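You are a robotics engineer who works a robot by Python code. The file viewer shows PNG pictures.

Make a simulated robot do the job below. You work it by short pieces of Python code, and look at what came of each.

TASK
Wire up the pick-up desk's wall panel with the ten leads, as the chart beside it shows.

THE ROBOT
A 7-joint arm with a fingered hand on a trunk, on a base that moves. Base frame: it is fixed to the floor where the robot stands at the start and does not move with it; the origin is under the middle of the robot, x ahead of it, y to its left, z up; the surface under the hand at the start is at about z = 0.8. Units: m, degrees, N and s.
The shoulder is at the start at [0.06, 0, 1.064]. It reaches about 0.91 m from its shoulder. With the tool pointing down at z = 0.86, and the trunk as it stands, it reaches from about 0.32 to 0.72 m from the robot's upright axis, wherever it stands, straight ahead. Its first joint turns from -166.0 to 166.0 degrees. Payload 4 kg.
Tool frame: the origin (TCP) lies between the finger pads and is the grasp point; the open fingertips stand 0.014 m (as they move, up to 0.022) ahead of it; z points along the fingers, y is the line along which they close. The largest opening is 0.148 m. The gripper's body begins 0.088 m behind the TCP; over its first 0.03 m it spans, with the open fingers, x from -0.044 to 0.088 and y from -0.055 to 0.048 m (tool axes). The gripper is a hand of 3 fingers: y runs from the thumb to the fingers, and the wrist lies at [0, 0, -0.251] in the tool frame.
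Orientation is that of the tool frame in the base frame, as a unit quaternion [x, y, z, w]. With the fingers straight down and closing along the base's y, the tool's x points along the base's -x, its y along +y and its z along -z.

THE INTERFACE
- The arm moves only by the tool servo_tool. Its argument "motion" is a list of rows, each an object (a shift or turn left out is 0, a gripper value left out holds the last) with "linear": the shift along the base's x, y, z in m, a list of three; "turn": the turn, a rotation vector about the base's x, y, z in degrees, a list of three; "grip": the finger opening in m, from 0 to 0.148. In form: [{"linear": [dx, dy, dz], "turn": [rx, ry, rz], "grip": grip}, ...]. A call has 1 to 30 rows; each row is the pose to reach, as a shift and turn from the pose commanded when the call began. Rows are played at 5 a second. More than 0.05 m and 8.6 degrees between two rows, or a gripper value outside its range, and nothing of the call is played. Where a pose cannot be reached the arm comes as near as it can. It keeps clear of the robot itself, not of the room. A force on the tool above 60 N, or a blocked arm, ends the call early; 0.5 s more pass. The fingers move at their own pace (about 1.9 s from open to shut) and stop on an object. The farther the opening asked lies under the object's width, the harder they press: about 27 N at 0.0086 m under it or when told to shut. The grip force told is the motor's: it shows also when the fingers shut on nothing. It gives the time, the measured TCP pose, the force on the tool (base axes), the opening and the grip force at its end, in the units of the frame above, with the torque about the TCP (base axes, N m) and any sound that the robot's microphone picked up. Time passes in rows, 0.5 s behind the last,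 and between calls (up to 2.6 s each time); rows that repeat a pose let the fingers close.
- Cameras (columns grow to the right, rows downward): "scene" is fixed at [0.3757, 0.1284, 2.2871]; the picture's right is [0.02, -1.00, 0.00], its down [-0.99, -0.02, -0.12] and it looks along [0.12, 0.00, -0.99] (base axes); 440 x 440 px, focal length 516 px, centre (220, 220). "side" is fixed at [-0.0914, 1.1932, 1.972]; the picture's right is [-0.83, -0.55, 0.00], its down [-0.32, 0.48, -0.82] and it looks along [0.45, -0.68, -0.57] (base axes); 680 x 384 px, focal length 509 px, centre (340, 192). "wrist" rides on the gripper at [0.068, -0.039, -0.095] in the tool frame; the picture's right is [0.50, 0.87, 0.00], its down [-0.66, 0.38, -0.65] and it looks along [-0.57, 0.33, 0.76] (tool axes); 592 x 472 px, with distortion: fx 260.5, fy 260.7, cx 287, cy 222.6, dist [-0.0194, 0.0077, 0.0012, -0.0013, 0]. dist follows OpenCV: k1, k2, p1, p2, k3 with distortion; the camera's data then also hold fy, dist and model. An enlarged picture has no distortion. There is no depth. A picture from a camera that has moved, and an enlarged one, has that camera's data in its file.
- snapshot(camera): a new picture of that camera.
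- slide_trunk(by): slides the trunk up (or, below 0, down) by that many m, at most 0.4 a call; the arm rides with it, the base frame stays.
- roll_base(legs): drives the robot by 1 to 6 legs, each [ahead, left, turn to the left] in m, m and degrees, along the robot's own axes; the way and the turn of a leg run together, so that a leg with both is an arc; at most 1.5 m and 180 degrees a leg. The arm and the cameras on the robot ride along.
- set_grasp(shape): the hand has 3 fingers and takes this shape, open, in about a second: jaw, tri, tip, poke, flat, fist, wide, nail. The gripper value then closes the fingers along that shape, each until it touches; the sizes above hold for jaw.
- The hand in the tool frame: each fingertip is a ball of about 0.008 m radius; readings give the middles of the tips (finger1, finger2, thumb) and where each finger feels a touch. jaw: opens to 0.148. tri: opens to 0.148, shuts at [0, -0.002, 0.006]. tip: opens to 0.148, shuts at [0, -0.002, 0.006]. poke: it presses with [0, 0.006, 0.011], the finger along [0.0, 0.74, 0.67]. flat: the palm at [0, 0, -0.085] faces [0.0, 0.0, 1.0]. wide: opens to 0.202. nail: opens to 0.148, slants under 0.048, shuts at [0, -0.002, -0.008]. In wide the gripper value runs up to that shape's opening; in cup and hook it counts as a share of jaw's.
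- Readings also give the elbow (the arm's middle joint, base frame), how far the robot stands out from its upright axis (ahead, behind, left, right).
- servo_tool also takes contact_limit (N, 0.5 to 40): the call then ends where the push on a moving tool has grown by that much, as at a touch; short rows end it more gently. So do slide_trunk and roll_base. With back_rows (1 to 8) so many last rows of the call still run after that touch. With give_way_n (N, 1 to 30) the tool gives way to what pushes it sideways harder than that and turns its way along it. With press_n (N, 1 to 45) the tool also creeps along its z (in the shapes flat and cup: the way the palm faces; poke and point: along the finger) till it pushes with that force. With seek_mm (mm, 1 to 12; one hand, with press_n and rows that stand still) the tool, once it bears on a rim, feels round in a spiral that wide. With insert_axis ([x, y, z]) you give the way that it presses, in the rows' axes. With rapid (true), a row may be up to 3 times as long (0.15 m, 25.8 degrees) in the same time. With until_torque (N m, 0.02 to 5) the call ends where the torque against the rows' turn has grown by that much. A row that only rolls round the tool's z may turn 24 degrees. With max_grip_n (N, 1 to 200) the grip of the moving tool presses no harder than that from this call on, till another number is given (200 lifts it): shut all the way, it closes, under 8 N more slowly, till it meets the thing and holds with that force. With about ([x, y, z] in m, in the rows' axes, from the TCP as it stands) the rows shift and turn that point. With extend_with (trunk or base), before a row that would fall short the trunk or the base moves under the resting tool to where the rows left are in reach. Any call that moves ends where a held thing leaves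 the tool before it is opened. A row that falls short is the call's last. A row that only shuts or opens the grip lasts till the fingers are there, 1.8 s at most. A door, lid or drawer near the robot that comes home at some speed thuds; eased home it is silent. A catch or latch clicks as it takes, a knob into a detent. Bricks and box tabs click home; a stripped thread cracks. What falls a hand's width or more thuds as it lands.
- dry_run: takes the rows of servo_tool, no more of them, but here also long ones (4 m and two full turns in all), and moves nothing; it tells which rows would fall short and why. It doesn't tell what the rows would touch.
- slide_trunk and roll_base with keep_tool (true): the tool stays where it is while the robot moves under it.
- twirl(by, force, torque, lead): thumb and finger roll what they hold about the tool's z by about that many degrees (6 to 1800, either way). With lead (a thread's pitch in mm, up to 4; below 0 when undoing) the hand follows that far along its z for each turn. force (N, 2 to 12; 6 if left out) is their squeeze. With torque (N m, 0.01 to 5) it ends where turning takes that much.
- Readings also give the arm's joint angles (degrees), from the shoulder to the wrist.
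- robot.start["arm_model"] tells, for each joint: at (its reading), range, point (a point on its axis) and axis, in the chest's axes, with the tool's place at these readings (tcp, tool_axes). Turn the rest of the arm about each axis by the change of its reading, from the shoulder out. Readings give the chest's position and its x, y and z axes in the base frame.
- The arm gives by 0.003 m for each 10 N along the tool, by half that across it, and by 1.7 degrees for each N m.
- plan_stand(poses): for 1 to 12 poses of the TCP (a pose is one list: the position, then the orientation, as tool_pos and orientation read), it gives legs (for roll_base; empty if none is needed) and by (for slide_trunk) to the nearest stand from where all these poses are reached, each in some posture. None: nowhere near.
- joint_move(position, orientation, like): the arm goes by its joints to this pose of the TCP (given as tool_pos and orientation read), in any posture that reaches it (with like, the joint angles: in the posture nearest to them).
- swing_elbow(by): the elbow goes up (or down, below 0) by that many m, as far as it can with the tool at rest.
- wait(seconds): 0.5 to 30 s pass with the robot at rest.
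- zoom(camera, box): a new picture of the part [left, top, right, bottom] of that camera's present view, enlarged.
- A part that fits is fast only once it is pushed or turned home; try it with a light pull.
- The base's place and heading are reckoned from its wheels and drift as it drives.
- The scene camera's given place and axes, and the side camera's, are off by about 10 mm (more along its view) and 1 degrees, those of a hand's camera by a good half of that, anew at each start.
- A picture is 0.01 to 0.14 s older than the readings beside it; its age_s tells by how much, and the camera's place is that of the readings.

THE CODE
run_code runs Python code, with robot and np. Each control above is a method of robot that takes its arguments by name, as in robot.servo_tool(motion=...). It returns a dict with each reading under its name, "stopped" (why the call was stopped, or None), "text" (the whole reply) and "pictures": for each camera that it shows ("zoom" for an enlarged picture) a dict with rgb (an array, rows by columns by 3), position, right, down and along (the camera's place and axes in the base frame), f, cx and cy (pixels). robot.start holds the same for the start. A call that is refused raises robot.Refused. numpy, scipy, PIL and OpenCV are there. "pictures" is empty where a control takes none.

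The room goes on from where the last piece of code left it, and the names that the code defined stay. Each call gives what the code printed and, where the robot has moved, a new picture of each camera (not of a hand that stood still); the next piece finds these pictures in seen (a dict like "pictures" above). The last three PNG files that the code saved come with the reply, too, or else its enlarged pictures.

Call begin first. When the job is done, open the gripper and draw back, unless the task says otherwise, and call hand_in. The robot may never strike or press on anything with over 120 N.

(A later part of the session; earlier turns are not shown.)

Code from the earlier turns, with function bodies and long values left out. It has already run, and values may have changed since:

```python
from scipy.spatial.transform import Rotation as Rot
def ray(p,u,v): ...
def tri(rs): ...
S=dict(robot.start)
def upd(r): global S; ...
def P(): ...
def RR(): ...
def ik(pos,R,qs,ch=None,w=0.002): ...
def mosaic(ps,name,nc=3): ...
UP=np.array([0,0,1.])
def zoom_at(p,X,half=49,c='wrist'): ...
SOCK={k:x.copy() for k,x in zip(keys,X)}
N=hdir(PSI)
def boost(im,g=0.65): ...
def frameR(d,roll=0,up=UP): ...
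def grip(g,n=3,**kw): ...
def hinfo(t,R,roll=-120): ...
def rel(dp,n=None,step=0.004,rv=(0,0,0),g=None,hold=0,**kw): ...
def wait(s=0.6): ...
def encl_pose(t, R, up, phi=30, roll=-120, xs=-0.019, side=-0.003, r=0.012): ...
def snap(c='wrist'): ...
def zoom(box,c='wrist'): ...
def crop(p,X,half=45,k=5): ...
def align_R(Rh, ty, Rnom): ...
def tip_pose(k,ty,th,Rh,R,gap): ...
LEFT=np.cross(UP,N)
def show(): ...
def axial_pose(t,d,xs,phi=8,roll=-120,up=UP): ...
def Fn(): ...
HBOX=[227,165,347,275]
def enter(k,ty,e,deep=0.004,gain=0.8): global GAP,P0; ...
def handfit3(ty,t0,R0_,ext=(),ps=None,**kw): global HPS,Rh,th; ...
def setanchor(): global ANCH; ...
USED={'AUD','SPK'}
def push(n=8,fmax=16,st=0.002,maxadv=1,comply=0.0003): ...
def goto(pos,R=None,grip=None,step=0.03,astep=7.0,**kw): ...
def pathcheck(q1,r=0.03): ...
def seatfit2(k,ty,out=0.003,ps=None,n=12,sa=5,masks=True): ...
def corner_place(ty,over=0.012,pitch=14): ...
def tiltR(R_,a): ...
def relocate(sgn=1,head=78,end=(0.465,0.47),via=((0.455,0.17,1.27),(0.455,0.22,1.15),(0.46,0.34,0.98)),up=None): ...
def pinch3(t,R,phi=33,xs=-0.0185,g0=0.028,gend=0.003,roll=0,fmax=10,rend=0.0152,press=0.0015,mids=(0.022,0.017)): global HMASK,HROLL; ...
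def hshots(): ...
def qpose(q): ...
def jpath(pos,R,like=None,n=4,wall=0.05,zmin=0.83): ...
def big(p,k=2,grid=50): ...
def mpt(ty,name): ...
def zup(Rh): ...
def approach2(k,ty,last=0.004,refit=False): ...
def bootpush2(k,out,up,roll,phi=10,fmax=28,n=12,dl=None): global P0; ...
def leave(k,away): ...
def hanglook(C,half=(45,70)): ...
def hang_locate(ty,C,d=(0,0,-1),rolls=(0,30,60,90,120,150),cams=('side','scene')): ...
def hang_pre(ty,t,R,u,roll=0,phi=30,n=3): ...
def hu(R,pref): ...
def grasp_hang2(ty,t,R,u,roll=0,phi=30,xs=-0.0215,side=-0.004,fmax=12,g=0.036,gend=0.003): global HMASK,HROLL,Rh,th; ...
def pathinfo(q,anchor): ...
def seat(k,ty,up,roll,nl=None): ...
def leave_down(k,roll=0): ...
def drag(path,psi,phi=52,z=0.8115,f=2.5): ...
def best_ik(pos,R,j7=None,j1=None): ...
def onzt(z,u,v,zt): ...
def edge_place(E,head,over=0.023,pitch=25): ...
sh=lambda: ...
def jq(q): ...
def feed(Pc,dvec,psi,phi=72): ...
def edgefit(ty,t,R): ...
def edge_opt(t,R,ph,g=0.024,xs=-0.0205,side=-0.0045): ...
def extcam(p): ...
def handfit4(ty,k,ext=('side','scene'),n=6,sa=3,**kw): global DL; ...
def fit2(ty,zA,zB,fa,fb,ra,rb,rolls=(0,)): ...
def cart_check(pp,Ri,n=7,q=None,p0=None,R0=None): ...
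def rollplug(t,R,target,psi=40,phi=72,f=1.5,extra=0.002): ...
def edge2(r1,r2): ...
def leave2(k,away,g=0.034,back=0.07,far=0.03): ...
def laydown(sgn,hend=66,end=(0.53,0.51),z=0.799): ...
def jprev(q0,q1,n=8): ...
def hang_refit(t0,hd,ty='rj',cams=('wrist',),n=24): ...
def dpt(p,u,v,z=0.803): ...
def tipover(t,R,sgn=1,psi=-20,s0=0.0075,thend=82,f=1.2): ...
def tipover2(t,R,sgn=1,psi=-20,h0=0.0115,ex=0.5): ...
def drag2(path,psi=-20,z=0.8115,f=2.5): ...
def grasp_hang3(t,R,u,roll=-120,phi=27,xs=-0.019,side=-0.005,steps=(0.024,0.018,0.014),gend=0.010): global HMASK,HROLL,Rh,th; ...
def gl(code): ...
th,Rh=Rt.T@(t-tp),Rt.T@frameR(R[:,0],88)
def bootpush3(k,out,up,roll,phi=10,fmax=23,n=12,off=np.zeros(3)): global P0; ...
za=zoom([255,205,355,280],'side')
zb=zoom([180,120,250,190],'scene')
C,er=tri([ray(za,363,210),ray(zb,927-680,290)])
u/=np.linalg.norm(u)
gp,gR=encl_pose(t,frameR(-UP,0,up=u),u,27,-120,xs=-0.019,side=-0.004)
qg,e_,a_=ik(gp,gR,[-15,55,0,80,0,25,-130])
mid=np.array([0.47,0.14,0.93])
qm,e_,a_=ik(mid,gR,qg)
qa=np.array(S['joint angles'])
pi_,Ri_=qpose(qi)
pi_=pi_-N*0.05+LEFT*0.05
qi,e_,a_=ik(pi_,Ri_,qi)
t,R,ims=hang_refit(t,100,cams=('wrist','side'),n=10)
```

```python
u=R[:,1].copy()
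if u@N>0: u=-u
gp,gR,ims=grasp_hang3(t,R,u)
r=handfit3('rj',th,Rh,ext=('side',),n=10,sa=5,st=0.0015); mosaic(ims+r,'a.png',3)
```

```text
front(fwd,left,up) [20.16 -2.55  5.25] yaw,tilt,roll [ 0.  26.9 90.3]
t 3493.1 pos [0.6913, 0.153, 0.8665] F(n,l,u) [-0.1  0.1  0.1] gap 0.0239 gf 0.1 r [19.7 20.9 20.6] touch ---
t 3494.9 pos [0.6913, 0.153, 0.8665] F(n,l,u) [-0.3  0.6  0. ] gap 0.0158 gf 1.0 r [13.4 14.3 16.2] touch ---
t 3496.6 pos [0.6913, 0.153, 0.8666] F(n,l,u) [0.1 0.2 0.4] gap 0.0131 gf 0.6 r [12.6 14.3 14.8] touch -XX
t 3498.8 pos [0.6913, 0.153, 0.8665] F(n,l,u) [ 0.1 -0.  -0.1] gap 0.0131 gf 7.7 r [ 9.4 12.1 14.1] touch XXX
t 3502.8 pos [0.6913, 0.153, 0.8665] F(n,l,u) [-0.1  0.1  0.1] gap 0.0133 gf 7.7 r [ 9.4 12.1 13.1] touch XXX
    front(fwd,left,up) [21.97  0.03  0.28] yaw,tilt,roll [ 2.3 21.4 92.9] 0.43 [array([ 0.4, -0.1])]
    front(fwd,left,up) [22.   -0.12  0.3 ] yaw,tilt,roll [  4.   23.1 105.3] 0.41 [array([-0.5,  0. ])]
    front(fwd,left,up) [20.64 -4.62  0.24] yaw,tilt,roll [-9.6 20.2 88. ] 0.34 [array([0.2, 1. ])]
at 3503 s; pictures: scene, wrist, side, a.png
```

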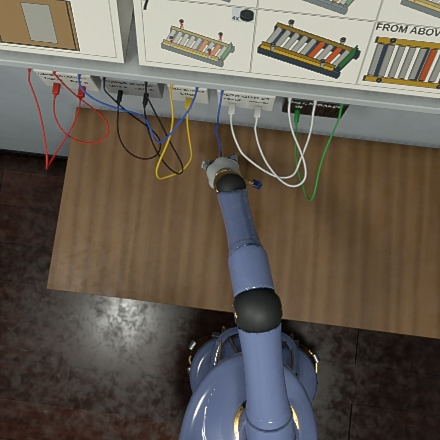

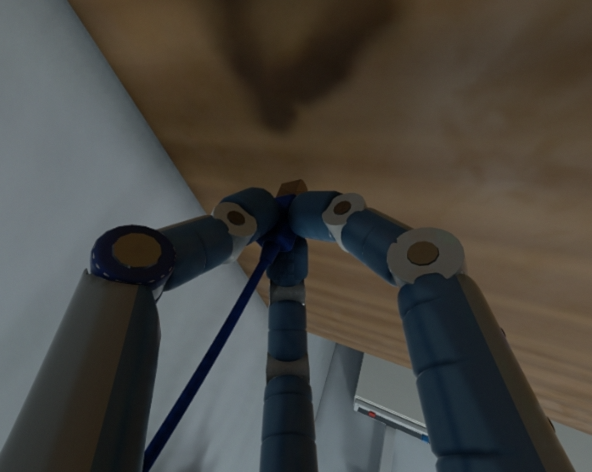

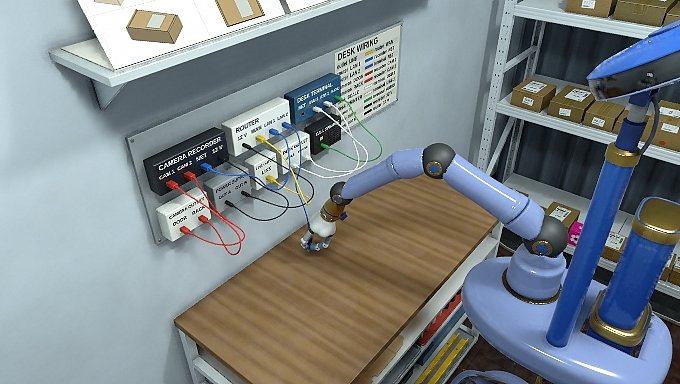

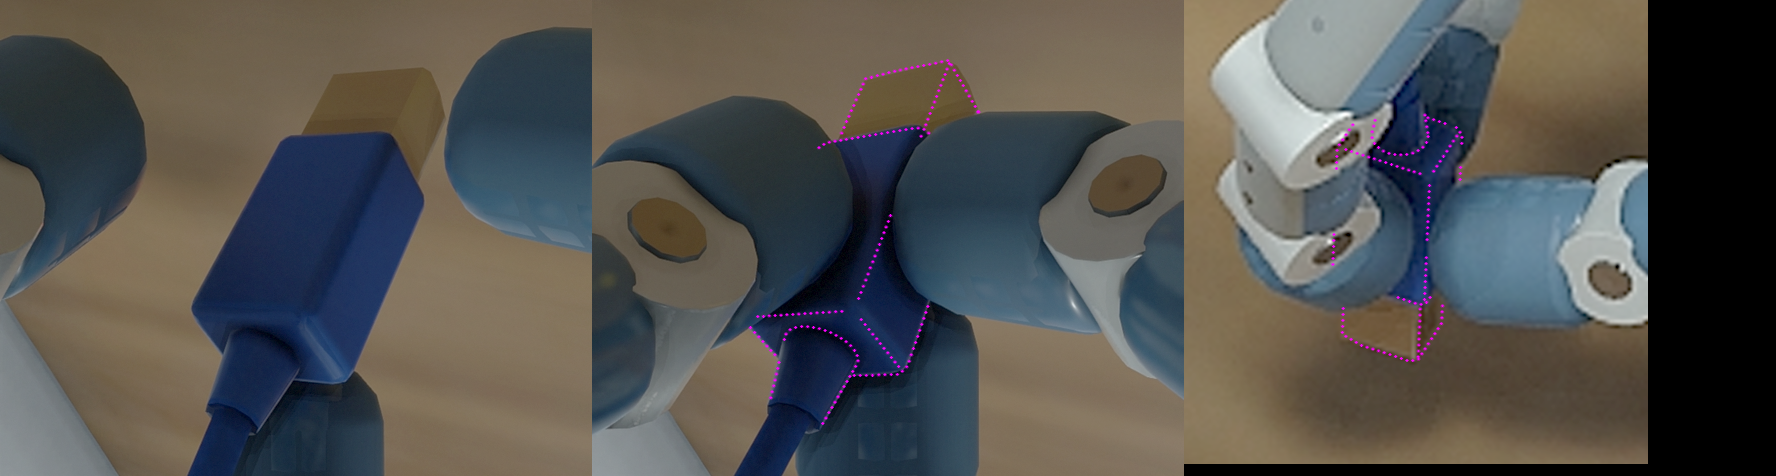

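```python
k='TNET'; setanchor()
goto(np.array([0.645,0.15,0.93]),gR,step=0.008,contact_limit=3); show()
goto(np.array([0.565,0.15,1.03]),gR,step=0.01,contact_limit=3); show()
Rn=axial_pose(SOCK[k],N,0,20,-120,LEFT)[1]; Ri=align_R(Rh,'rj',Rn); pe=np.array([0.55,0.11,1.28])
qe,e_,a_=ik(pe,Ri,[-25,0,0,120,70,-55,-80]); qa=np.array(S['joint angles']); pa=P(); W=[]; q=qa
for f in np.linspace(0,1,9)[1:]:
    qi=qa+(qe-qa)*f; _,R_=qpose(qi); p_=pa+(pe-pa)*f+LEFT*0.03*np.sin(np.pi*f)-N*0.015*np.sin(np.pi*f); qi,e_,a_=ik(p_,R_,qi,w=0.01); W.append((p_,R_,qi))
    print(qi.round(0),round(e_,4),p_.round(3),(p_+R_.apply([0.068,-0.039,-0.095])).round(3),(p_-R_.apply([0,0,0.251])).round(3))
```

```text
t 3506.4 pos [0.6455, 0.1487, 0.9298] F(n,l,u) [0.1 0.1 0.2] gap 0.0128 gf 8.2 r [ 8.7 12.1 13.1] touch XXX
t 3512.1 pos [0.5637, 0.1502, 1.0312] F(n,l,u) [-1.3 -0.5 -0.1] gap 0.013 gf 8.4 r [ 8.7 12.1 13.1] touch XXX
[  -7.   15.    9.  113.   16.   15. -128.] 0.0001 [0.558 0.157 1.062] [0.477 0.073 1.1  ] [0.409 0.106 1.258]
[  17.   12.   36.  121.   15.   -0. -116.] 0.0005 [0.553 0.163 1.093] [0.456 0.087 1.103] [0.369 0.103 1.253]
[ -6.   6.  13. 128.  -4. -15. -80.] 0.0004 [0.549 0.164 1.124] [0.441 0.107 1.107] [0.336 0.11  1.246]
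[-18.   4.   4. 132.  14. -27. -83.] 0.0002 [0.546 0.162 1.156] [0.435 0.128 1.115] [0.312 0.126 1.239]
[-23.   3.   3. 133.  30. -38. -83.] 0.0001 [0.545 0.154 1.187] [0.437 0.149 1.129] [0.299 0.149 1.236]
[-27.   4.   4. 131.  45. -49. -82.] 0.0001 [0.546 0.143 1.218] [0.447 0.167 1.149] [0.298 0.176 1.239]
[-30.   6.   5. 126.  57. -60. -80.] 0.0 [0.548 0.127 1.249] [0.465 0.18  1.175] [0.309 0.204 1.249]
[-32.  10.   4. 119.  67. -69. -80.] 0.0 [0.55 0.11 1.28] [0.488 0.186 1.205] [0.331 0.232 1.266]
at 3512 s; pictures: scene, wrist, side
```

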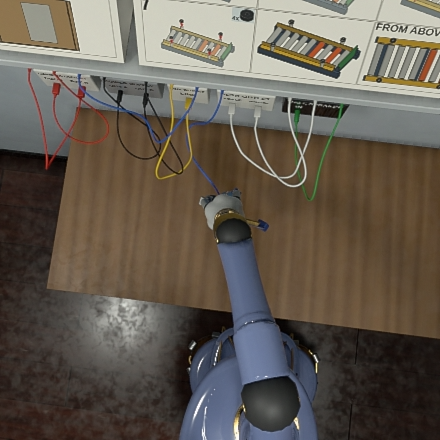

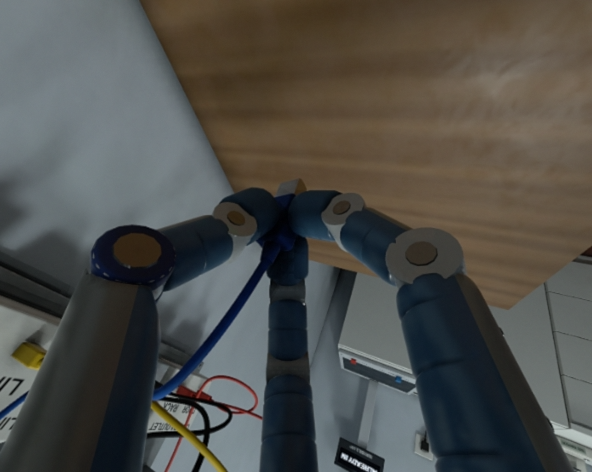

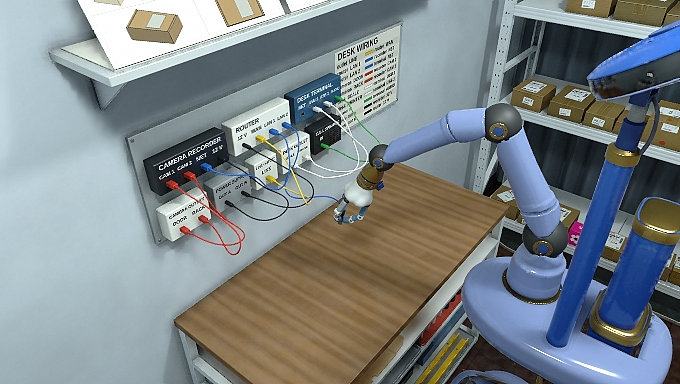

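```python
jprev(np.array(S['joint angles']),W[3][2],4)
p_,R_,qi=W[3]; jpath(p_,R_,like=qi,n=6); wait(1); show()
```

```text
[ -13.   22.    4.  102.    3.   29. -125.] tcp [0.565 0.151 1.031] cam [0.505 0.066 1.097] w [0.456 0.12  1.255]
[ -15.   16.    4.  112.    7.   11. -111.] tcp [0.571 0.168 1.065] cam [0.481 0.091 1.098] w [0.41  0.126 1.253]
[-16.  10.   4. 122.  10.  -8. -97.] tcp [0.566 0.172 1.108] cam [0.458 0.113 1.103] w [0.362 0.128 1.248]
[-18.   4.   4. 132.  14. -27. -83.] tcp [0.546 0.162 1.156] cam [0.435 0.129 1.115] w [0.312 0.127 1.239]
jpath [-15.3, 3.5, 6.3, 132.0, 14.0, -26.8, -82.7] 0.176 1.004
t 3518.3 pos [0.5466, 0.1609, 1.1545] F(n,l,u) [-0.  -0.1 -0.1] gap 0.0124 gf 6.8 r [ 9.  11.8 13.1] touch XXX
at 3518 s; pictures: scene, wrist, side
```

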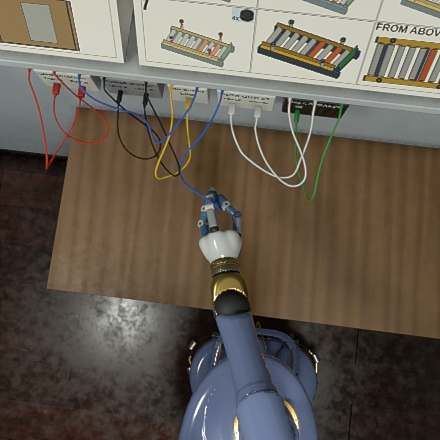

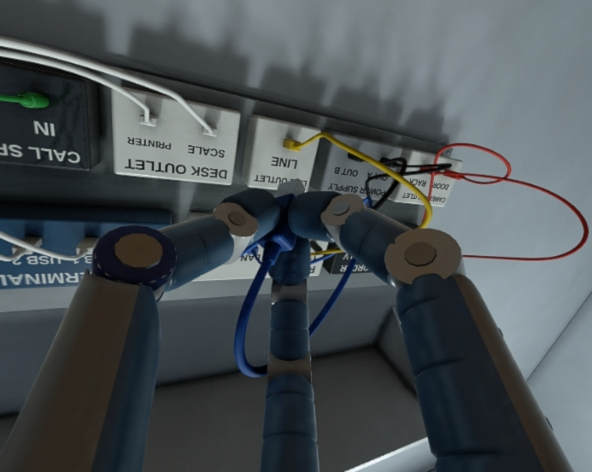

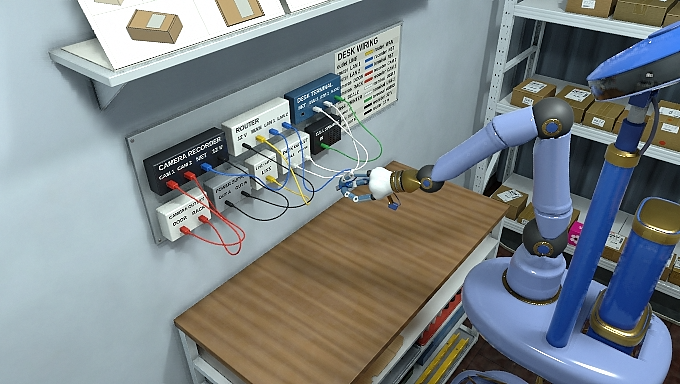

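```python
p_,R_,qi=W[5]; jpath(p_,R_,like=qi,n=3); p_,R_,qi=W[7]; jpath(p_,R_,like=qi,n=3); wait(1); show()
r=handfit3('rj',th,Rh,ext=('side','scene'),n=10,sa=5,st=0.0015); mosaic(r,'a.png',3)
```

```text
jpath [-21.3, 4.0, 9.9, 131.1, 45.0, -49.4, -82.5] 0.208 1.095
jpath [-31.3, 9.4, 5.9, 118.8, 66.6, -69.3, -79.7] 0.197 1.129
t 3524.2 pos [0.5505, 0.1111, 1.2795] F(n,l,u) [-0.2  0.1 -0.1] gap 0.0093 gf 0.5 r [10.2 14.1 13.5] touch XXX
    front(fwd,left,up) [22.31  1.27  0.55] yaw,tilt,roll [ 5.  20.  90.9] 0.47 [array([ 0.2, -0.2]), array([ 0.7, -0.1])]
    front(fwd,left,up) [22.31  1.27  0.55] yaw,tilt,roll [ 5.  20.  90.9] 0.46 [array([ 0.2, -0.2]), array([ 0.7, -0.1])]
    front(fwd,left,up) [22.31  1.27  0.56] yaw,tilt,roll [ 5.  20.  90.8] 0.46 [array([ 0.2, -0.2]), array([ 0.7, -0.1])]
at 3524 s; pictures: scene, wrist, side, a.png
```

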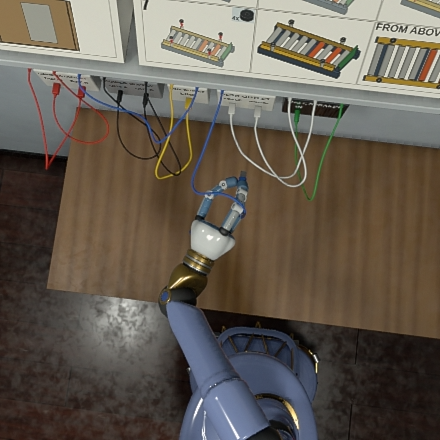

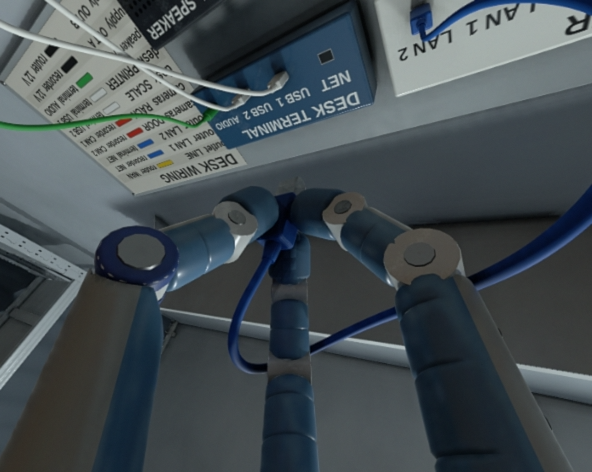

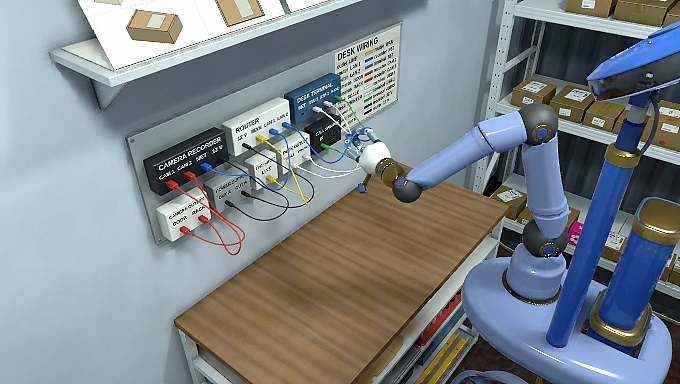

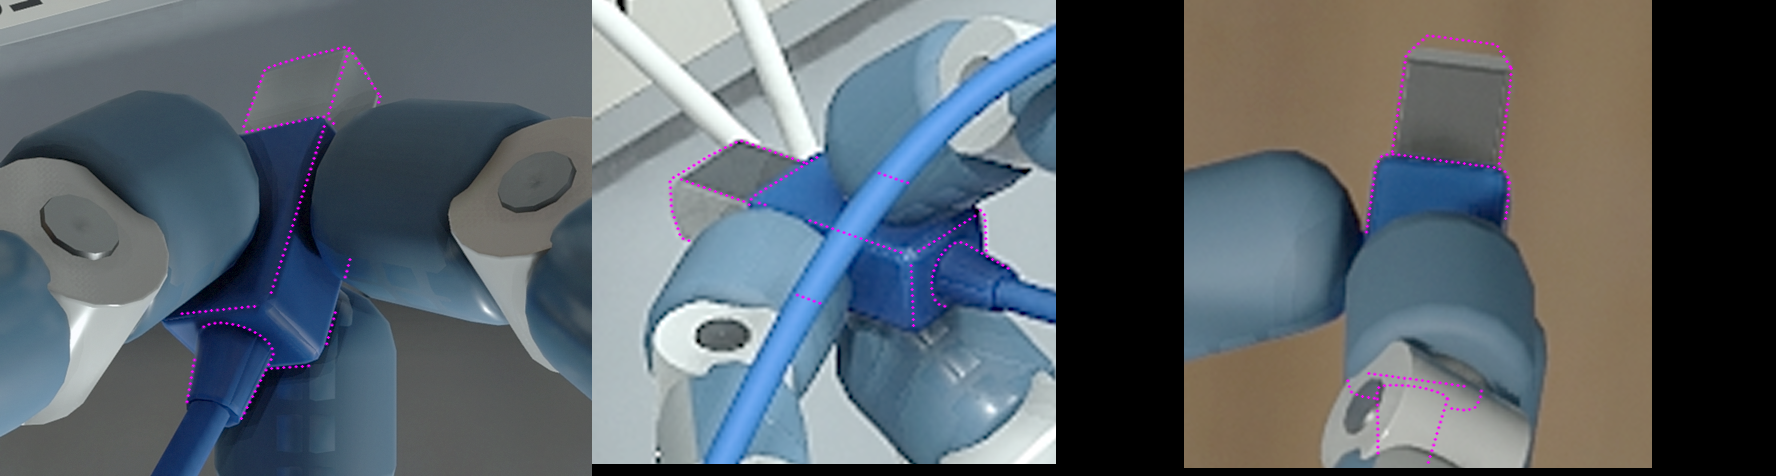

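```python
grip(0.005,4,max_grip_n=7.5); wait(1.5); show()
r=handfit3('rj',th,Rh,ext=('side','scene'),n=6,sa=3,st=0.001); mosaic(r,'a.png',3)
```

```text
t 3526.7 pos [0.5505, 0.1111, 1.2795] F(n,l,u) [-0.   0.3 -0.3] gap 0.0083 gf 7.6 r [ 8.1 12.3 12. ] touch XXX
    front(fwd,left,up) [22.11  0.77  0.27] yaw,tilt,roll [ 4.3 19.9 89.3] 0.45 [array([ 0. , -0.2]), array([ 0.7, -0.3])]
    front(fwd,left,up) [22.1   0.78  0.29] yaw,tilt,roll [ 4.4 20.  89.6] 0.44 [array([ 0. , -0.2]), array([ 0.7, -0.3])]
    front(fwd,left,up) [22.11  0.66  0.09] yaw,tilt,roll [ 3.9 19.4 89. ] 0.44 [array([ 0.3, -0.4]), array([ 0.9, -0.2])]
at 3527 s; pictures: scene, wrist, side, a.png
```

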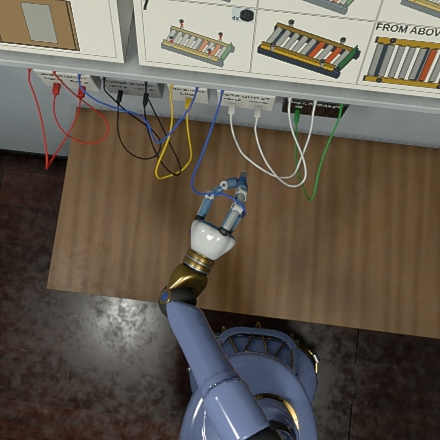

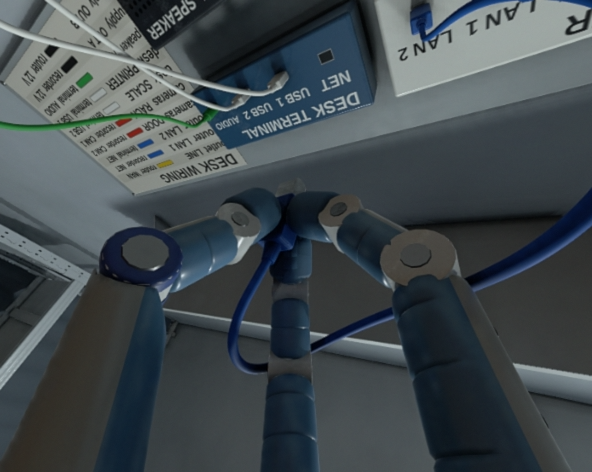

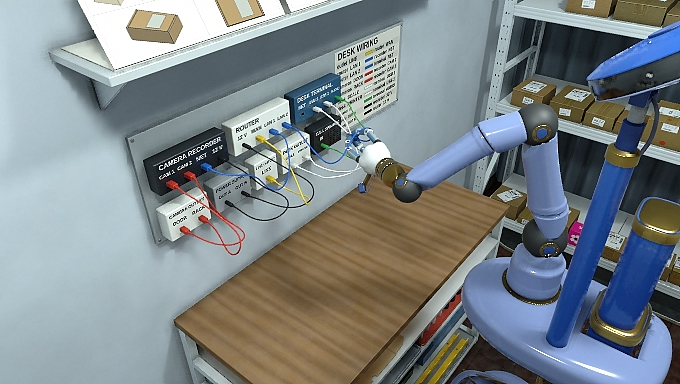

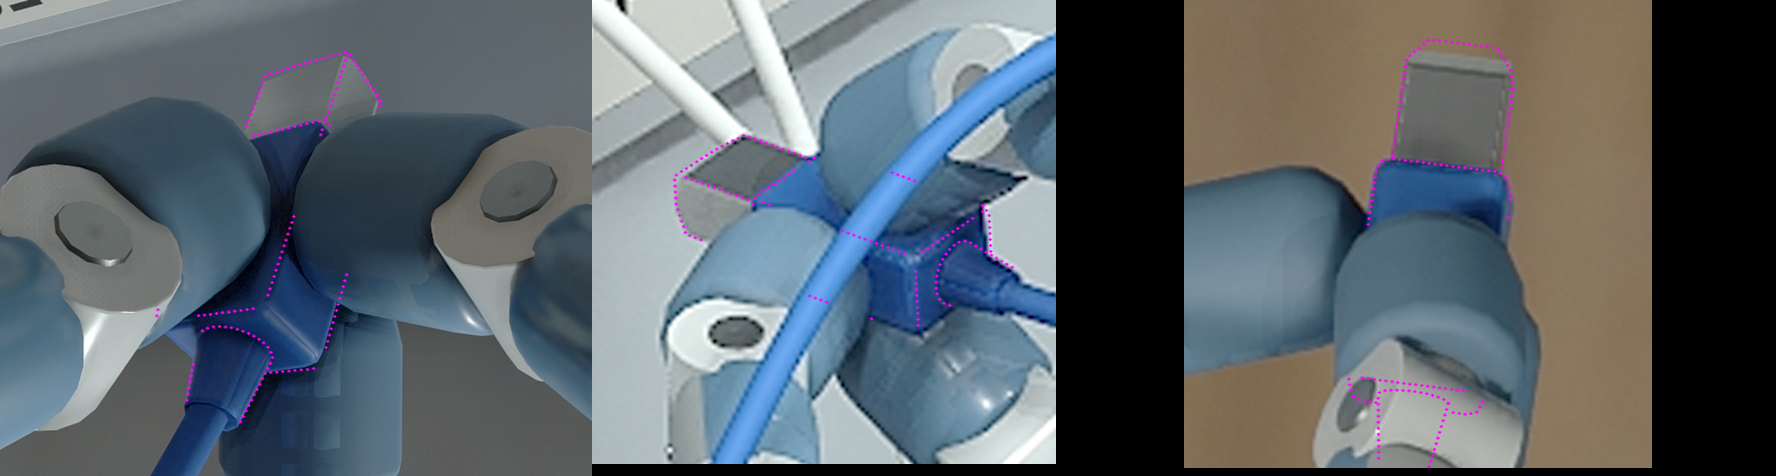

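```python
setanchor(); Ri=align_R(Rh,'rj',RR())
goto(tip_pose(k,'rj',th,Rh,Ri,0.11),Ri,step=0.008,astep=2,contact_limit=3); show()
goto(tip_pose(k,'rj',th,Rh,Ri,0.045),Ri,step=0.006,contact_limit=3); wait(1.0); show(); print(S['joint angles'])
r=handfit4('rj',k,ext=('side','scene'),n=8); mosaic(r,'a.png',3)
```

```text
t 3530.4 pos [0.6241, 0.0753, 1.2794] F(n,l,u) [-0.   0.1 -0.9] gap 0.0082 gf 7.9 r [ 8.1 12.3 12. ] touch XXX
t 3534.4 pos [0.6888, 0.0692, 1.2787] F(n,l,u) [-0.1  0.1 -0.1] gap 0.0082 gf 7.9 r [ 8.1 12.3 12. ] touch XXX
[-22.8, 25.6, 0.7, 95.5, 58.6, -55.1, -76.5]
DL [0. 0. 0.] ['TNET']
    front(fwd,left,up) [22.05  0.75 -0.18] yaw,tilt,roll [ 4.  19.1 86.8] 0.46 [array([-0.7, -0.1]), array([ 0.2, -0.6])]
    front(fwd,left,up) [22.01  0.76 -0.18] yaw,tilt,roll [ 3.9 19.1 86.8] 0.46 [array([-0.7, -0.1]), array([ 0.2, -0.6])]
    front(fwd,left,up) [22.02  0.74 -0.2 ] yaw,tilt,roll [ 3.8 19.  86.9] 0.45 [array([-0.7, -0.1]), array([ 0.3, -0.6])]
at 3534 s; pictures: scene, wrist, side, a.png
```

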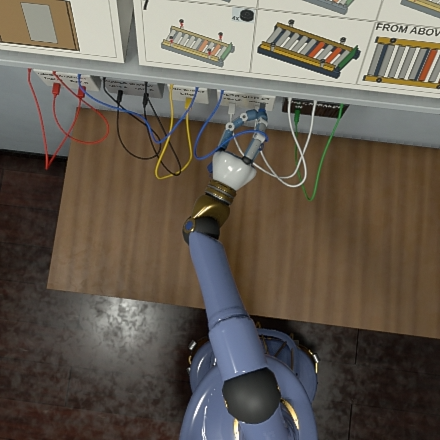

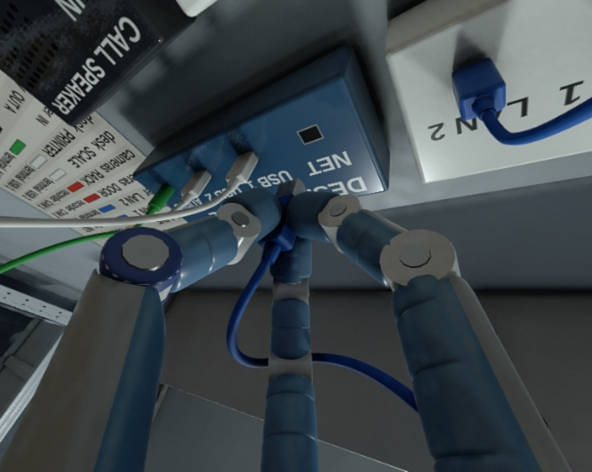

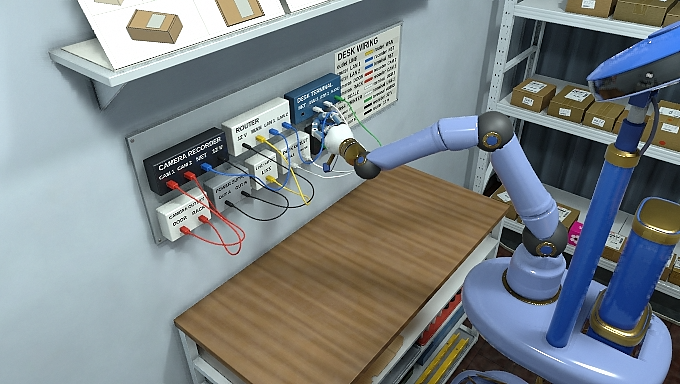

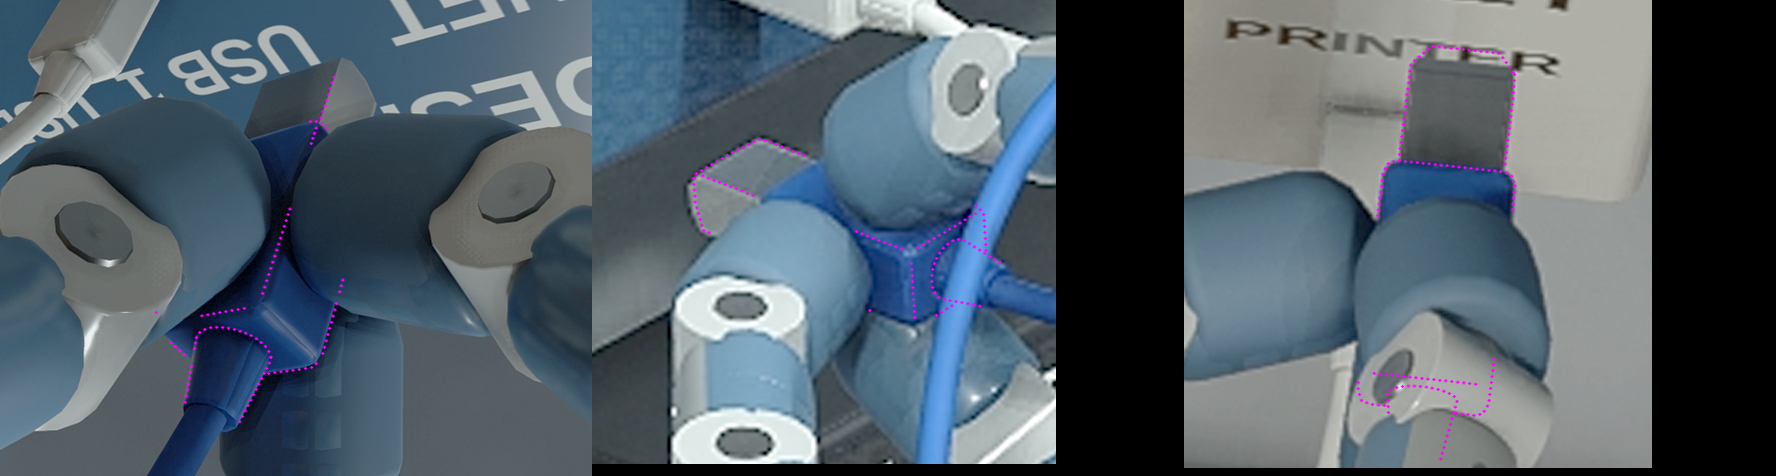

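```python
th=(th+ANCH[0])/2; Rh=Rot.from_matrix(np.array([Rh,ANCH[1]])).mean().as_matrix(); print(hinfo(th,Rh,-120)); setanchor()
e,ims=approach2(k,'rj',last=0.004); show()
zs=zoom_at(snap('side'),SOCK[k],57,'side'); zs=crop(zs,SOCK[k]-N*0.008,55,4)
mosaic(ims+[zs],'a.png',2)
```

```text
front(fwd,left,up) [22.08  0.76  0.04] yaw,tilt,roll [ 4.1 19.5 88.1]
TNET: cam [ 1.3  0.7 -1.2] [] 1.41 | err n,l,u [15.11 -0.17  1.66] | plug ypr [-0.2  0.4 -0.2] | fit 0.00 front(fwd,left,up) [22.08  0.76  0.04] yaw,tilt,roll [ 4.1 19.5 88.1] gap 0.0082
TNET: cam [ 0.8 -0.4 -1.5] [] 1.13 | err n,l,u [ 4.76 -0.38  0.06] | plug ypr [ 0.4  0.2 -0.1] | fit 0.00 front(fwd,left,up) [22.08  0.76  0.04] yaw,tilt,roll [ 4.1 19.5 88.1] gap 0.0082
t 3538.8 pos [0.7272, 0.0619, 1.2796] F(n,l,u) [-0.  -0.2  0.2] gap 0.0082 gf 7.2 r [ 8.1 12.3 12. ] touch XXX
at 3539 s; pictures: scene, wrist, side, a.png
```

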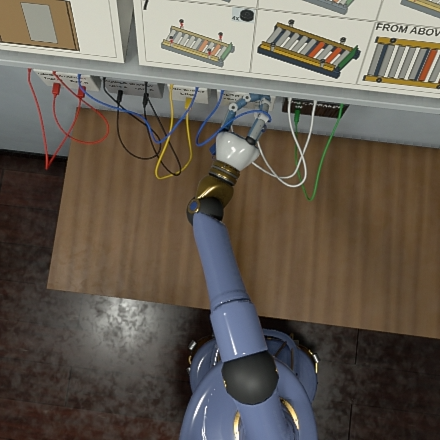

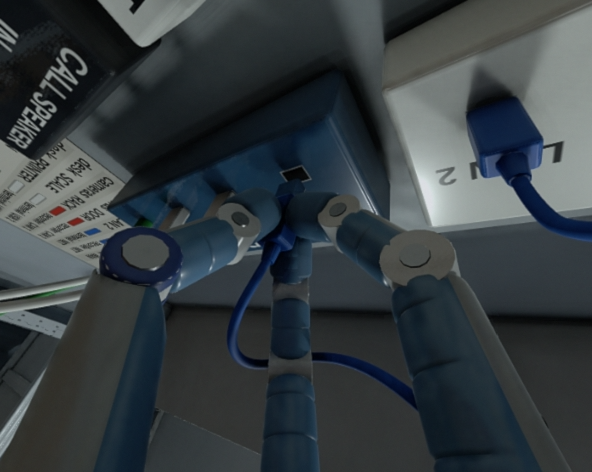

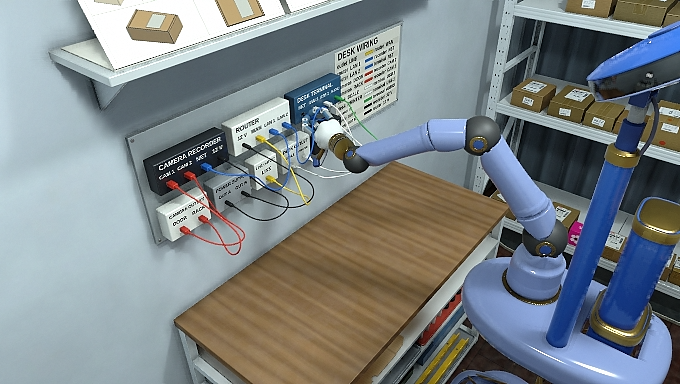

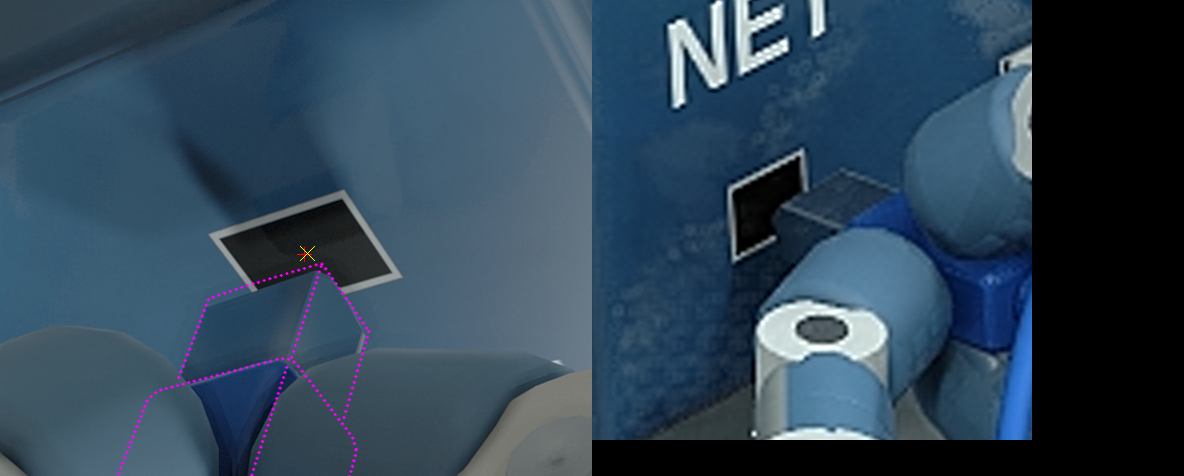

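```python
ok=enter(k,'rj',e,deep=0.005)
zs=crop(zoom_at(snap('side'),SOCK[k],57,'side'),SOCK[k]-N*0.008,55,4)
z=zoom(HBOX); mosaic([boost(z['rgb']),zs],'a.png',2)
```

```text
t 3542.6 pos [0.7365, 0.0612, 1.2793] F(n,l,u) [-2.8  0.4 -1. ] gap 0.0082 gf 7.2 r [ 8.1 12.3 12. ] touch XXX
adv 4.6
at 3543 s; pictures: scene, wrist, side, a.png
```

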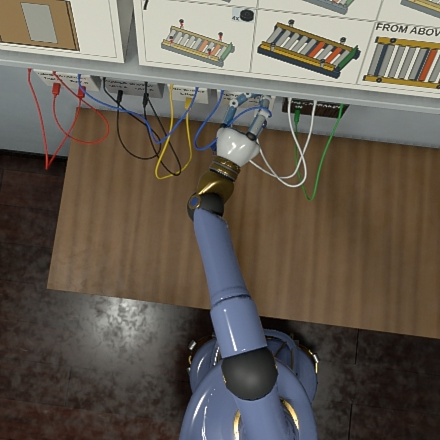

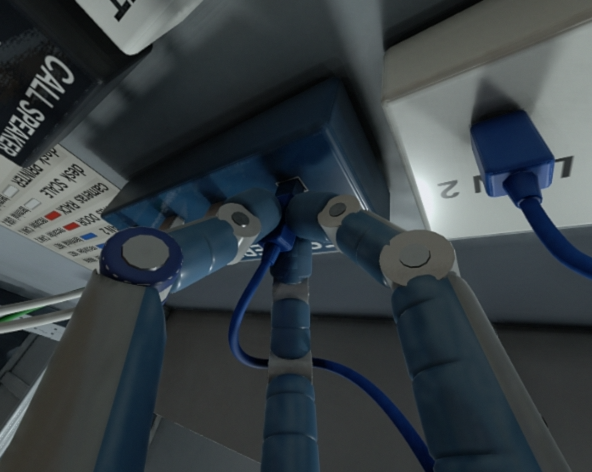

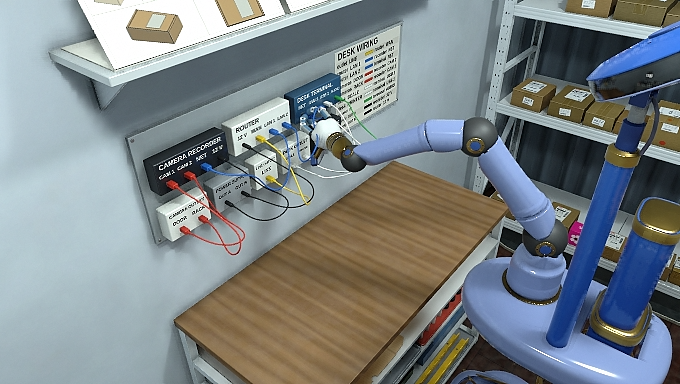

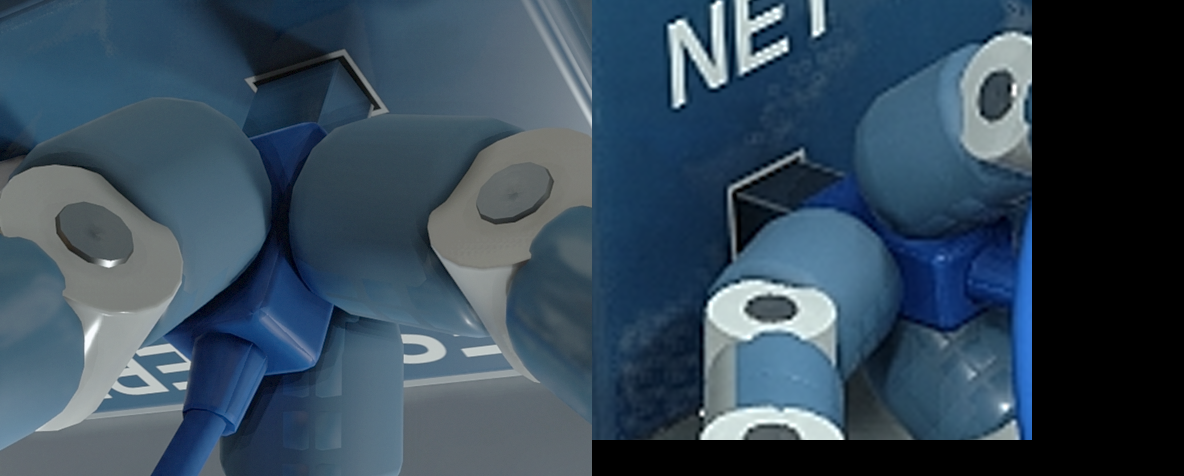

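```python
got=push(8,fmax=8.0,maxadv=0.0135); print(got)
rel(-N*0.003,step=0.0015,hold=1); wait(0.5); show()
grip(0.024,3,max_grip_n=200); show()
rel(-N*0.008,step=0.003); grip(0.03,2); wait(0.5); show()
gp,gR=axial_pose(SOCK[k],N,-0.042,12,-120,LEFT)
goto(gp,gR,step=0.004,astep=3,contact_limit=3); wait(0.6); show(); print(S['joint angles'])
t,R,ims=seatfit2(k,'rj',out=0.005); mosaic(ims,'a.png',2)
```

```text
adv 5.8 [-4.3  0.3 -0.1] gap 0.0082  
    adv 8.1 [-3.9  0.4 -1. ] gap 0.0082  
    adv 8.5 [-5.8  0.8 -1.4] gap 0.0082  
    adv 10.0 [-7.3  1.  -0.9] gap 0.0083  
    adv 11.4 [-8.3  1.4 -0.6] gap 0.0084  
False
t 3549.9 pos [0.7431, 0.0618, 1.28] F(n,l,u) [-3.6  2.2 -0.3] gap 0.0083 gf 7.9 r [ 6.3 12.1 12. ] touch XXX
t 3551.3 pos [0.7452, 0.0602, 1.2779] F(n,l,u) [-1.1  0.7 -0.2] gap 0.025 gf 0.1 r [20.5 19.4 19.4] touch ---
t 3553.7 pos [0.736, 0.0612, 1.2785] F(n,l,u) [ 0.1  0.1 -0.5] gap 0.0302 gf 0.1 r [23.1 23.5 22.7] touch ---
t 3555.8 pos [0.7214, 0.0588, 1.2783] F(n,l,u) [ 0.9  0.7 -1.2] gap 0.0307 gf 0.0 r [23.1 23.  22.7] touch ---
[-17.6, 25.8, 0.4, 91.6, 53.0, -40.5, -75.3]
cam [ 0.9  0.5 -1.1] ['TNET'] 0.6
TNET: out 5.1 mm, ypr [ 5.5 -4.   2.8], score 0.36 [array([ 0.1, -0.1]), array([-0.1,  0.1])]
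TNET: out 5.2 mm, ypr [ 5.3 -3.5  2.2], score 0.35 [array([ 0. , -0.2]), array([-0.,  0.])]
at 3556 s; pictures: scene, wrist, side, a.png
```

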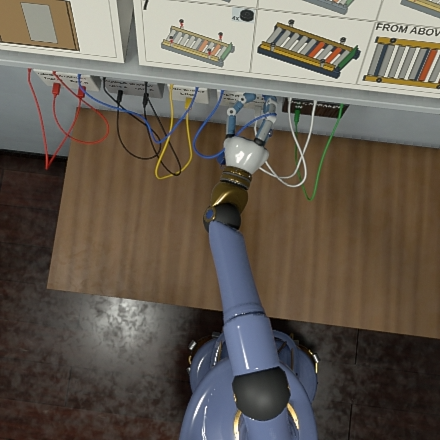

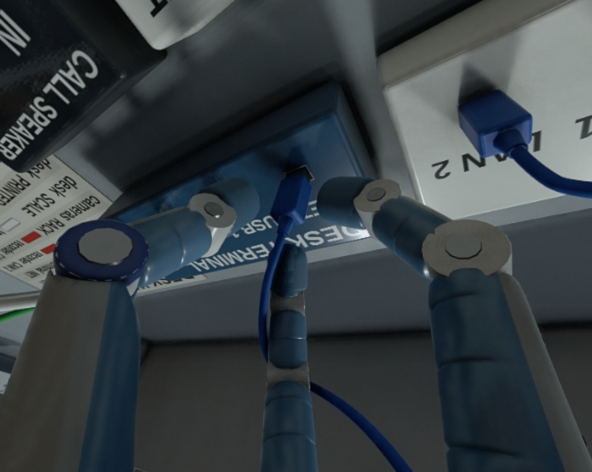

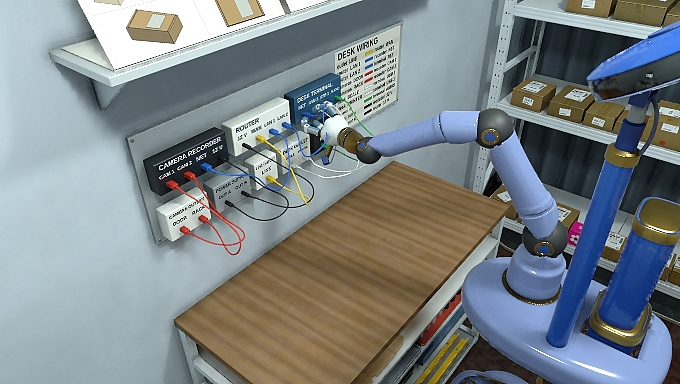

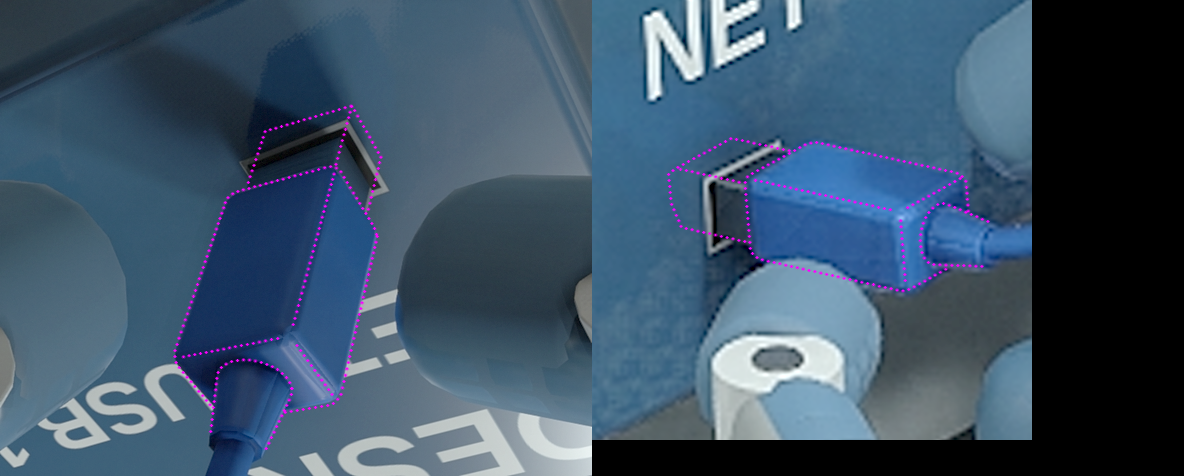

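```python
got,im=bootpush3(k,0.0053,LEFT,-120,phi=12,off=LEFT*0.0015); print(got,S['joint angles']); show()
zs=crop(zoom_at(snap('side'),SOCK[k],57,'side'),SOCK[k]-N*0.008,55,4)
mosaic([im,boost(zoom_at(snap(),SOCK[k]-N*0.014,62)['rgb']),zs],'a.png',3)
```

```text
t 3562.4 pos [0.7227, 0.059, 1.2812] F(n,l,u) [-1.7  1.2 -0.1] gap 0.0074 gf 5.7 r [ 8.2  9.9 10.4] touch XXX
    adv 0.4 [-4.5  1.5  0.2] gap 0.0067  
    adv 0.8 [-7.6  0.8 -0. ] gap 0.0068  
    adv 2.6 [-10.6   0.6  -0. ] gap 0.0071  
    adv 3.1 [-13.3   1.3  -0.2] gap 0.0071  
    adv 4.5 [-17.8   0.2   0.2] gap 0.0075  
    adv 4.9 [-20.1  -0.3   0.4] gap 0.0078  
    adv 6.8 [-15.9   0.1  -0.1] gap 0.0078 SNAP 
    adv 7.1 [-20.7  -0.1  -1.9] gap 0.008  
True [-18.1, 27.9, 0.2, 88.4, 54.5, -40.8, -76.8]
t 3572.0 pos [0.7301, 0.0605, 1.2838] F(n,l,u) [-20.7  -0.1  -1.9] gap 0.008 gf 8.6 r [ 7.  10.5 10.4] touch XXX
at 3572 s; pictures: scene, wrist, side, a.png
```

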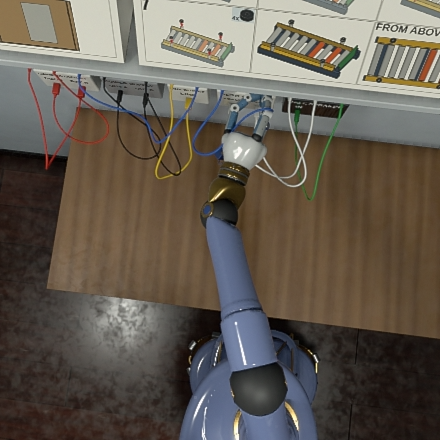

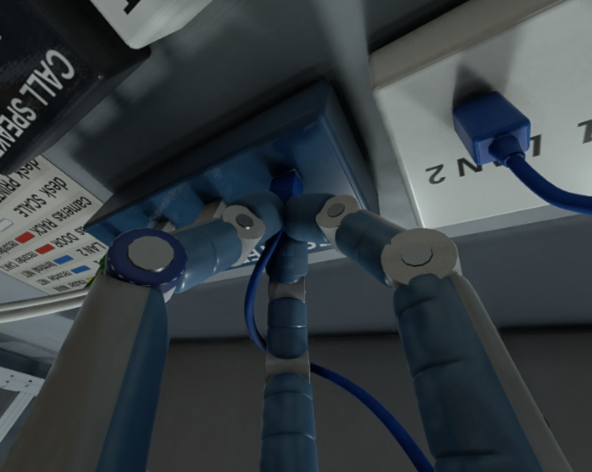

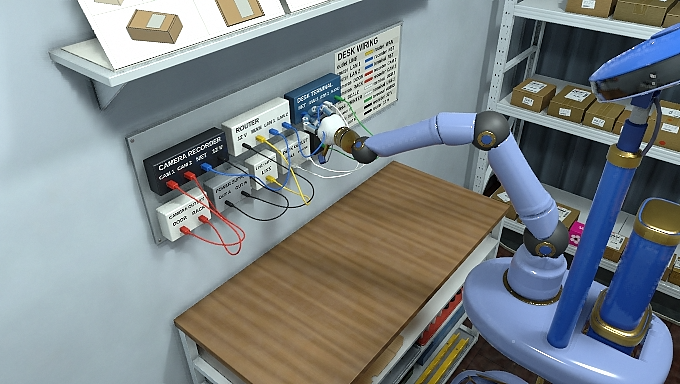

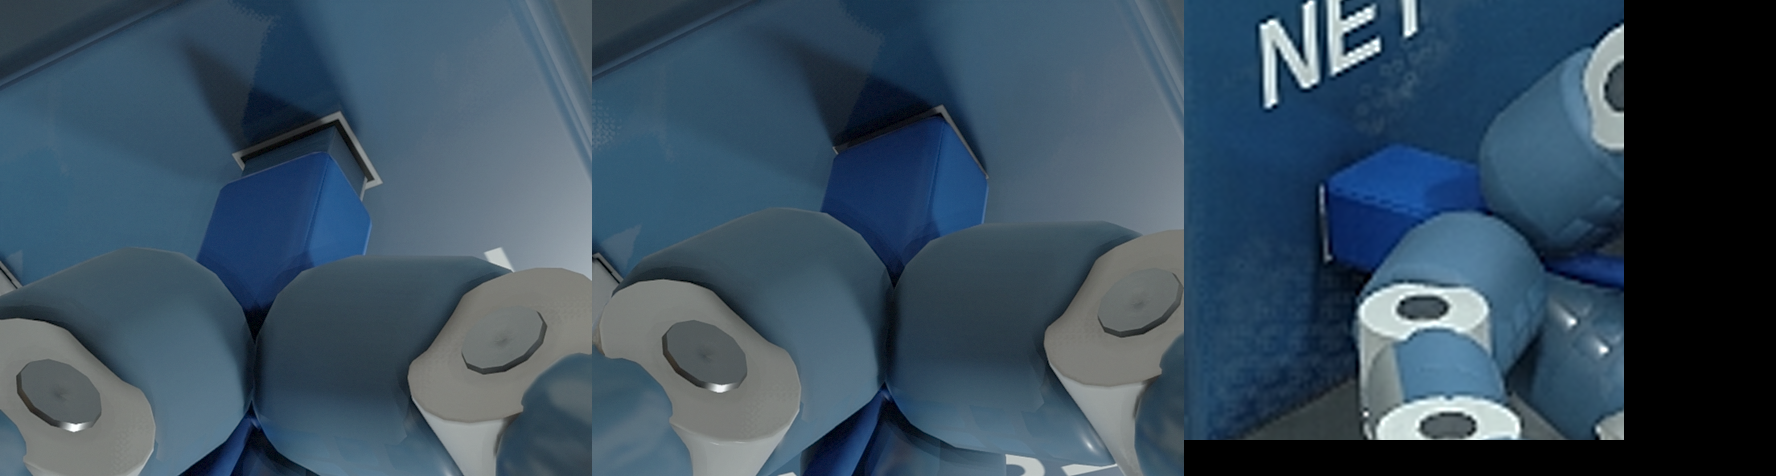

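```python
rel(-N*0.006,step=0.0015,hold=1); grip(0.03,4,max_grip_n=200); USED.add(k); show()
rel(-N*0.02+LEFT*0.005,step=0.003,contact_limit=2); show()
if not S['stopped']: rel(-N*0.035+LEFT*0.012-UP*0.008,step=0.004,contact_limit=2); wait(0.5); show()
```

```text
t 3576.1 pos [0.7306, 0.0603, 1.2809] F(n,l,u) [ 0.4  0.6 -1.3] gap 0.031 gf 0.0 r [22.7 23.9 24.2] touch ---
t 3577.8 pos [0.7228, 0.0637, 1.28] F(n,l,u) [ 1.4  0.7 -2.5] gap 0.0301 gf 0.1 r [22.7 23.2 24.2] touch ---
  stopped: stopped in row 6: the force on the tool changed by as much as was aske
at 3578 s; pictures: scene, wrist, side
```

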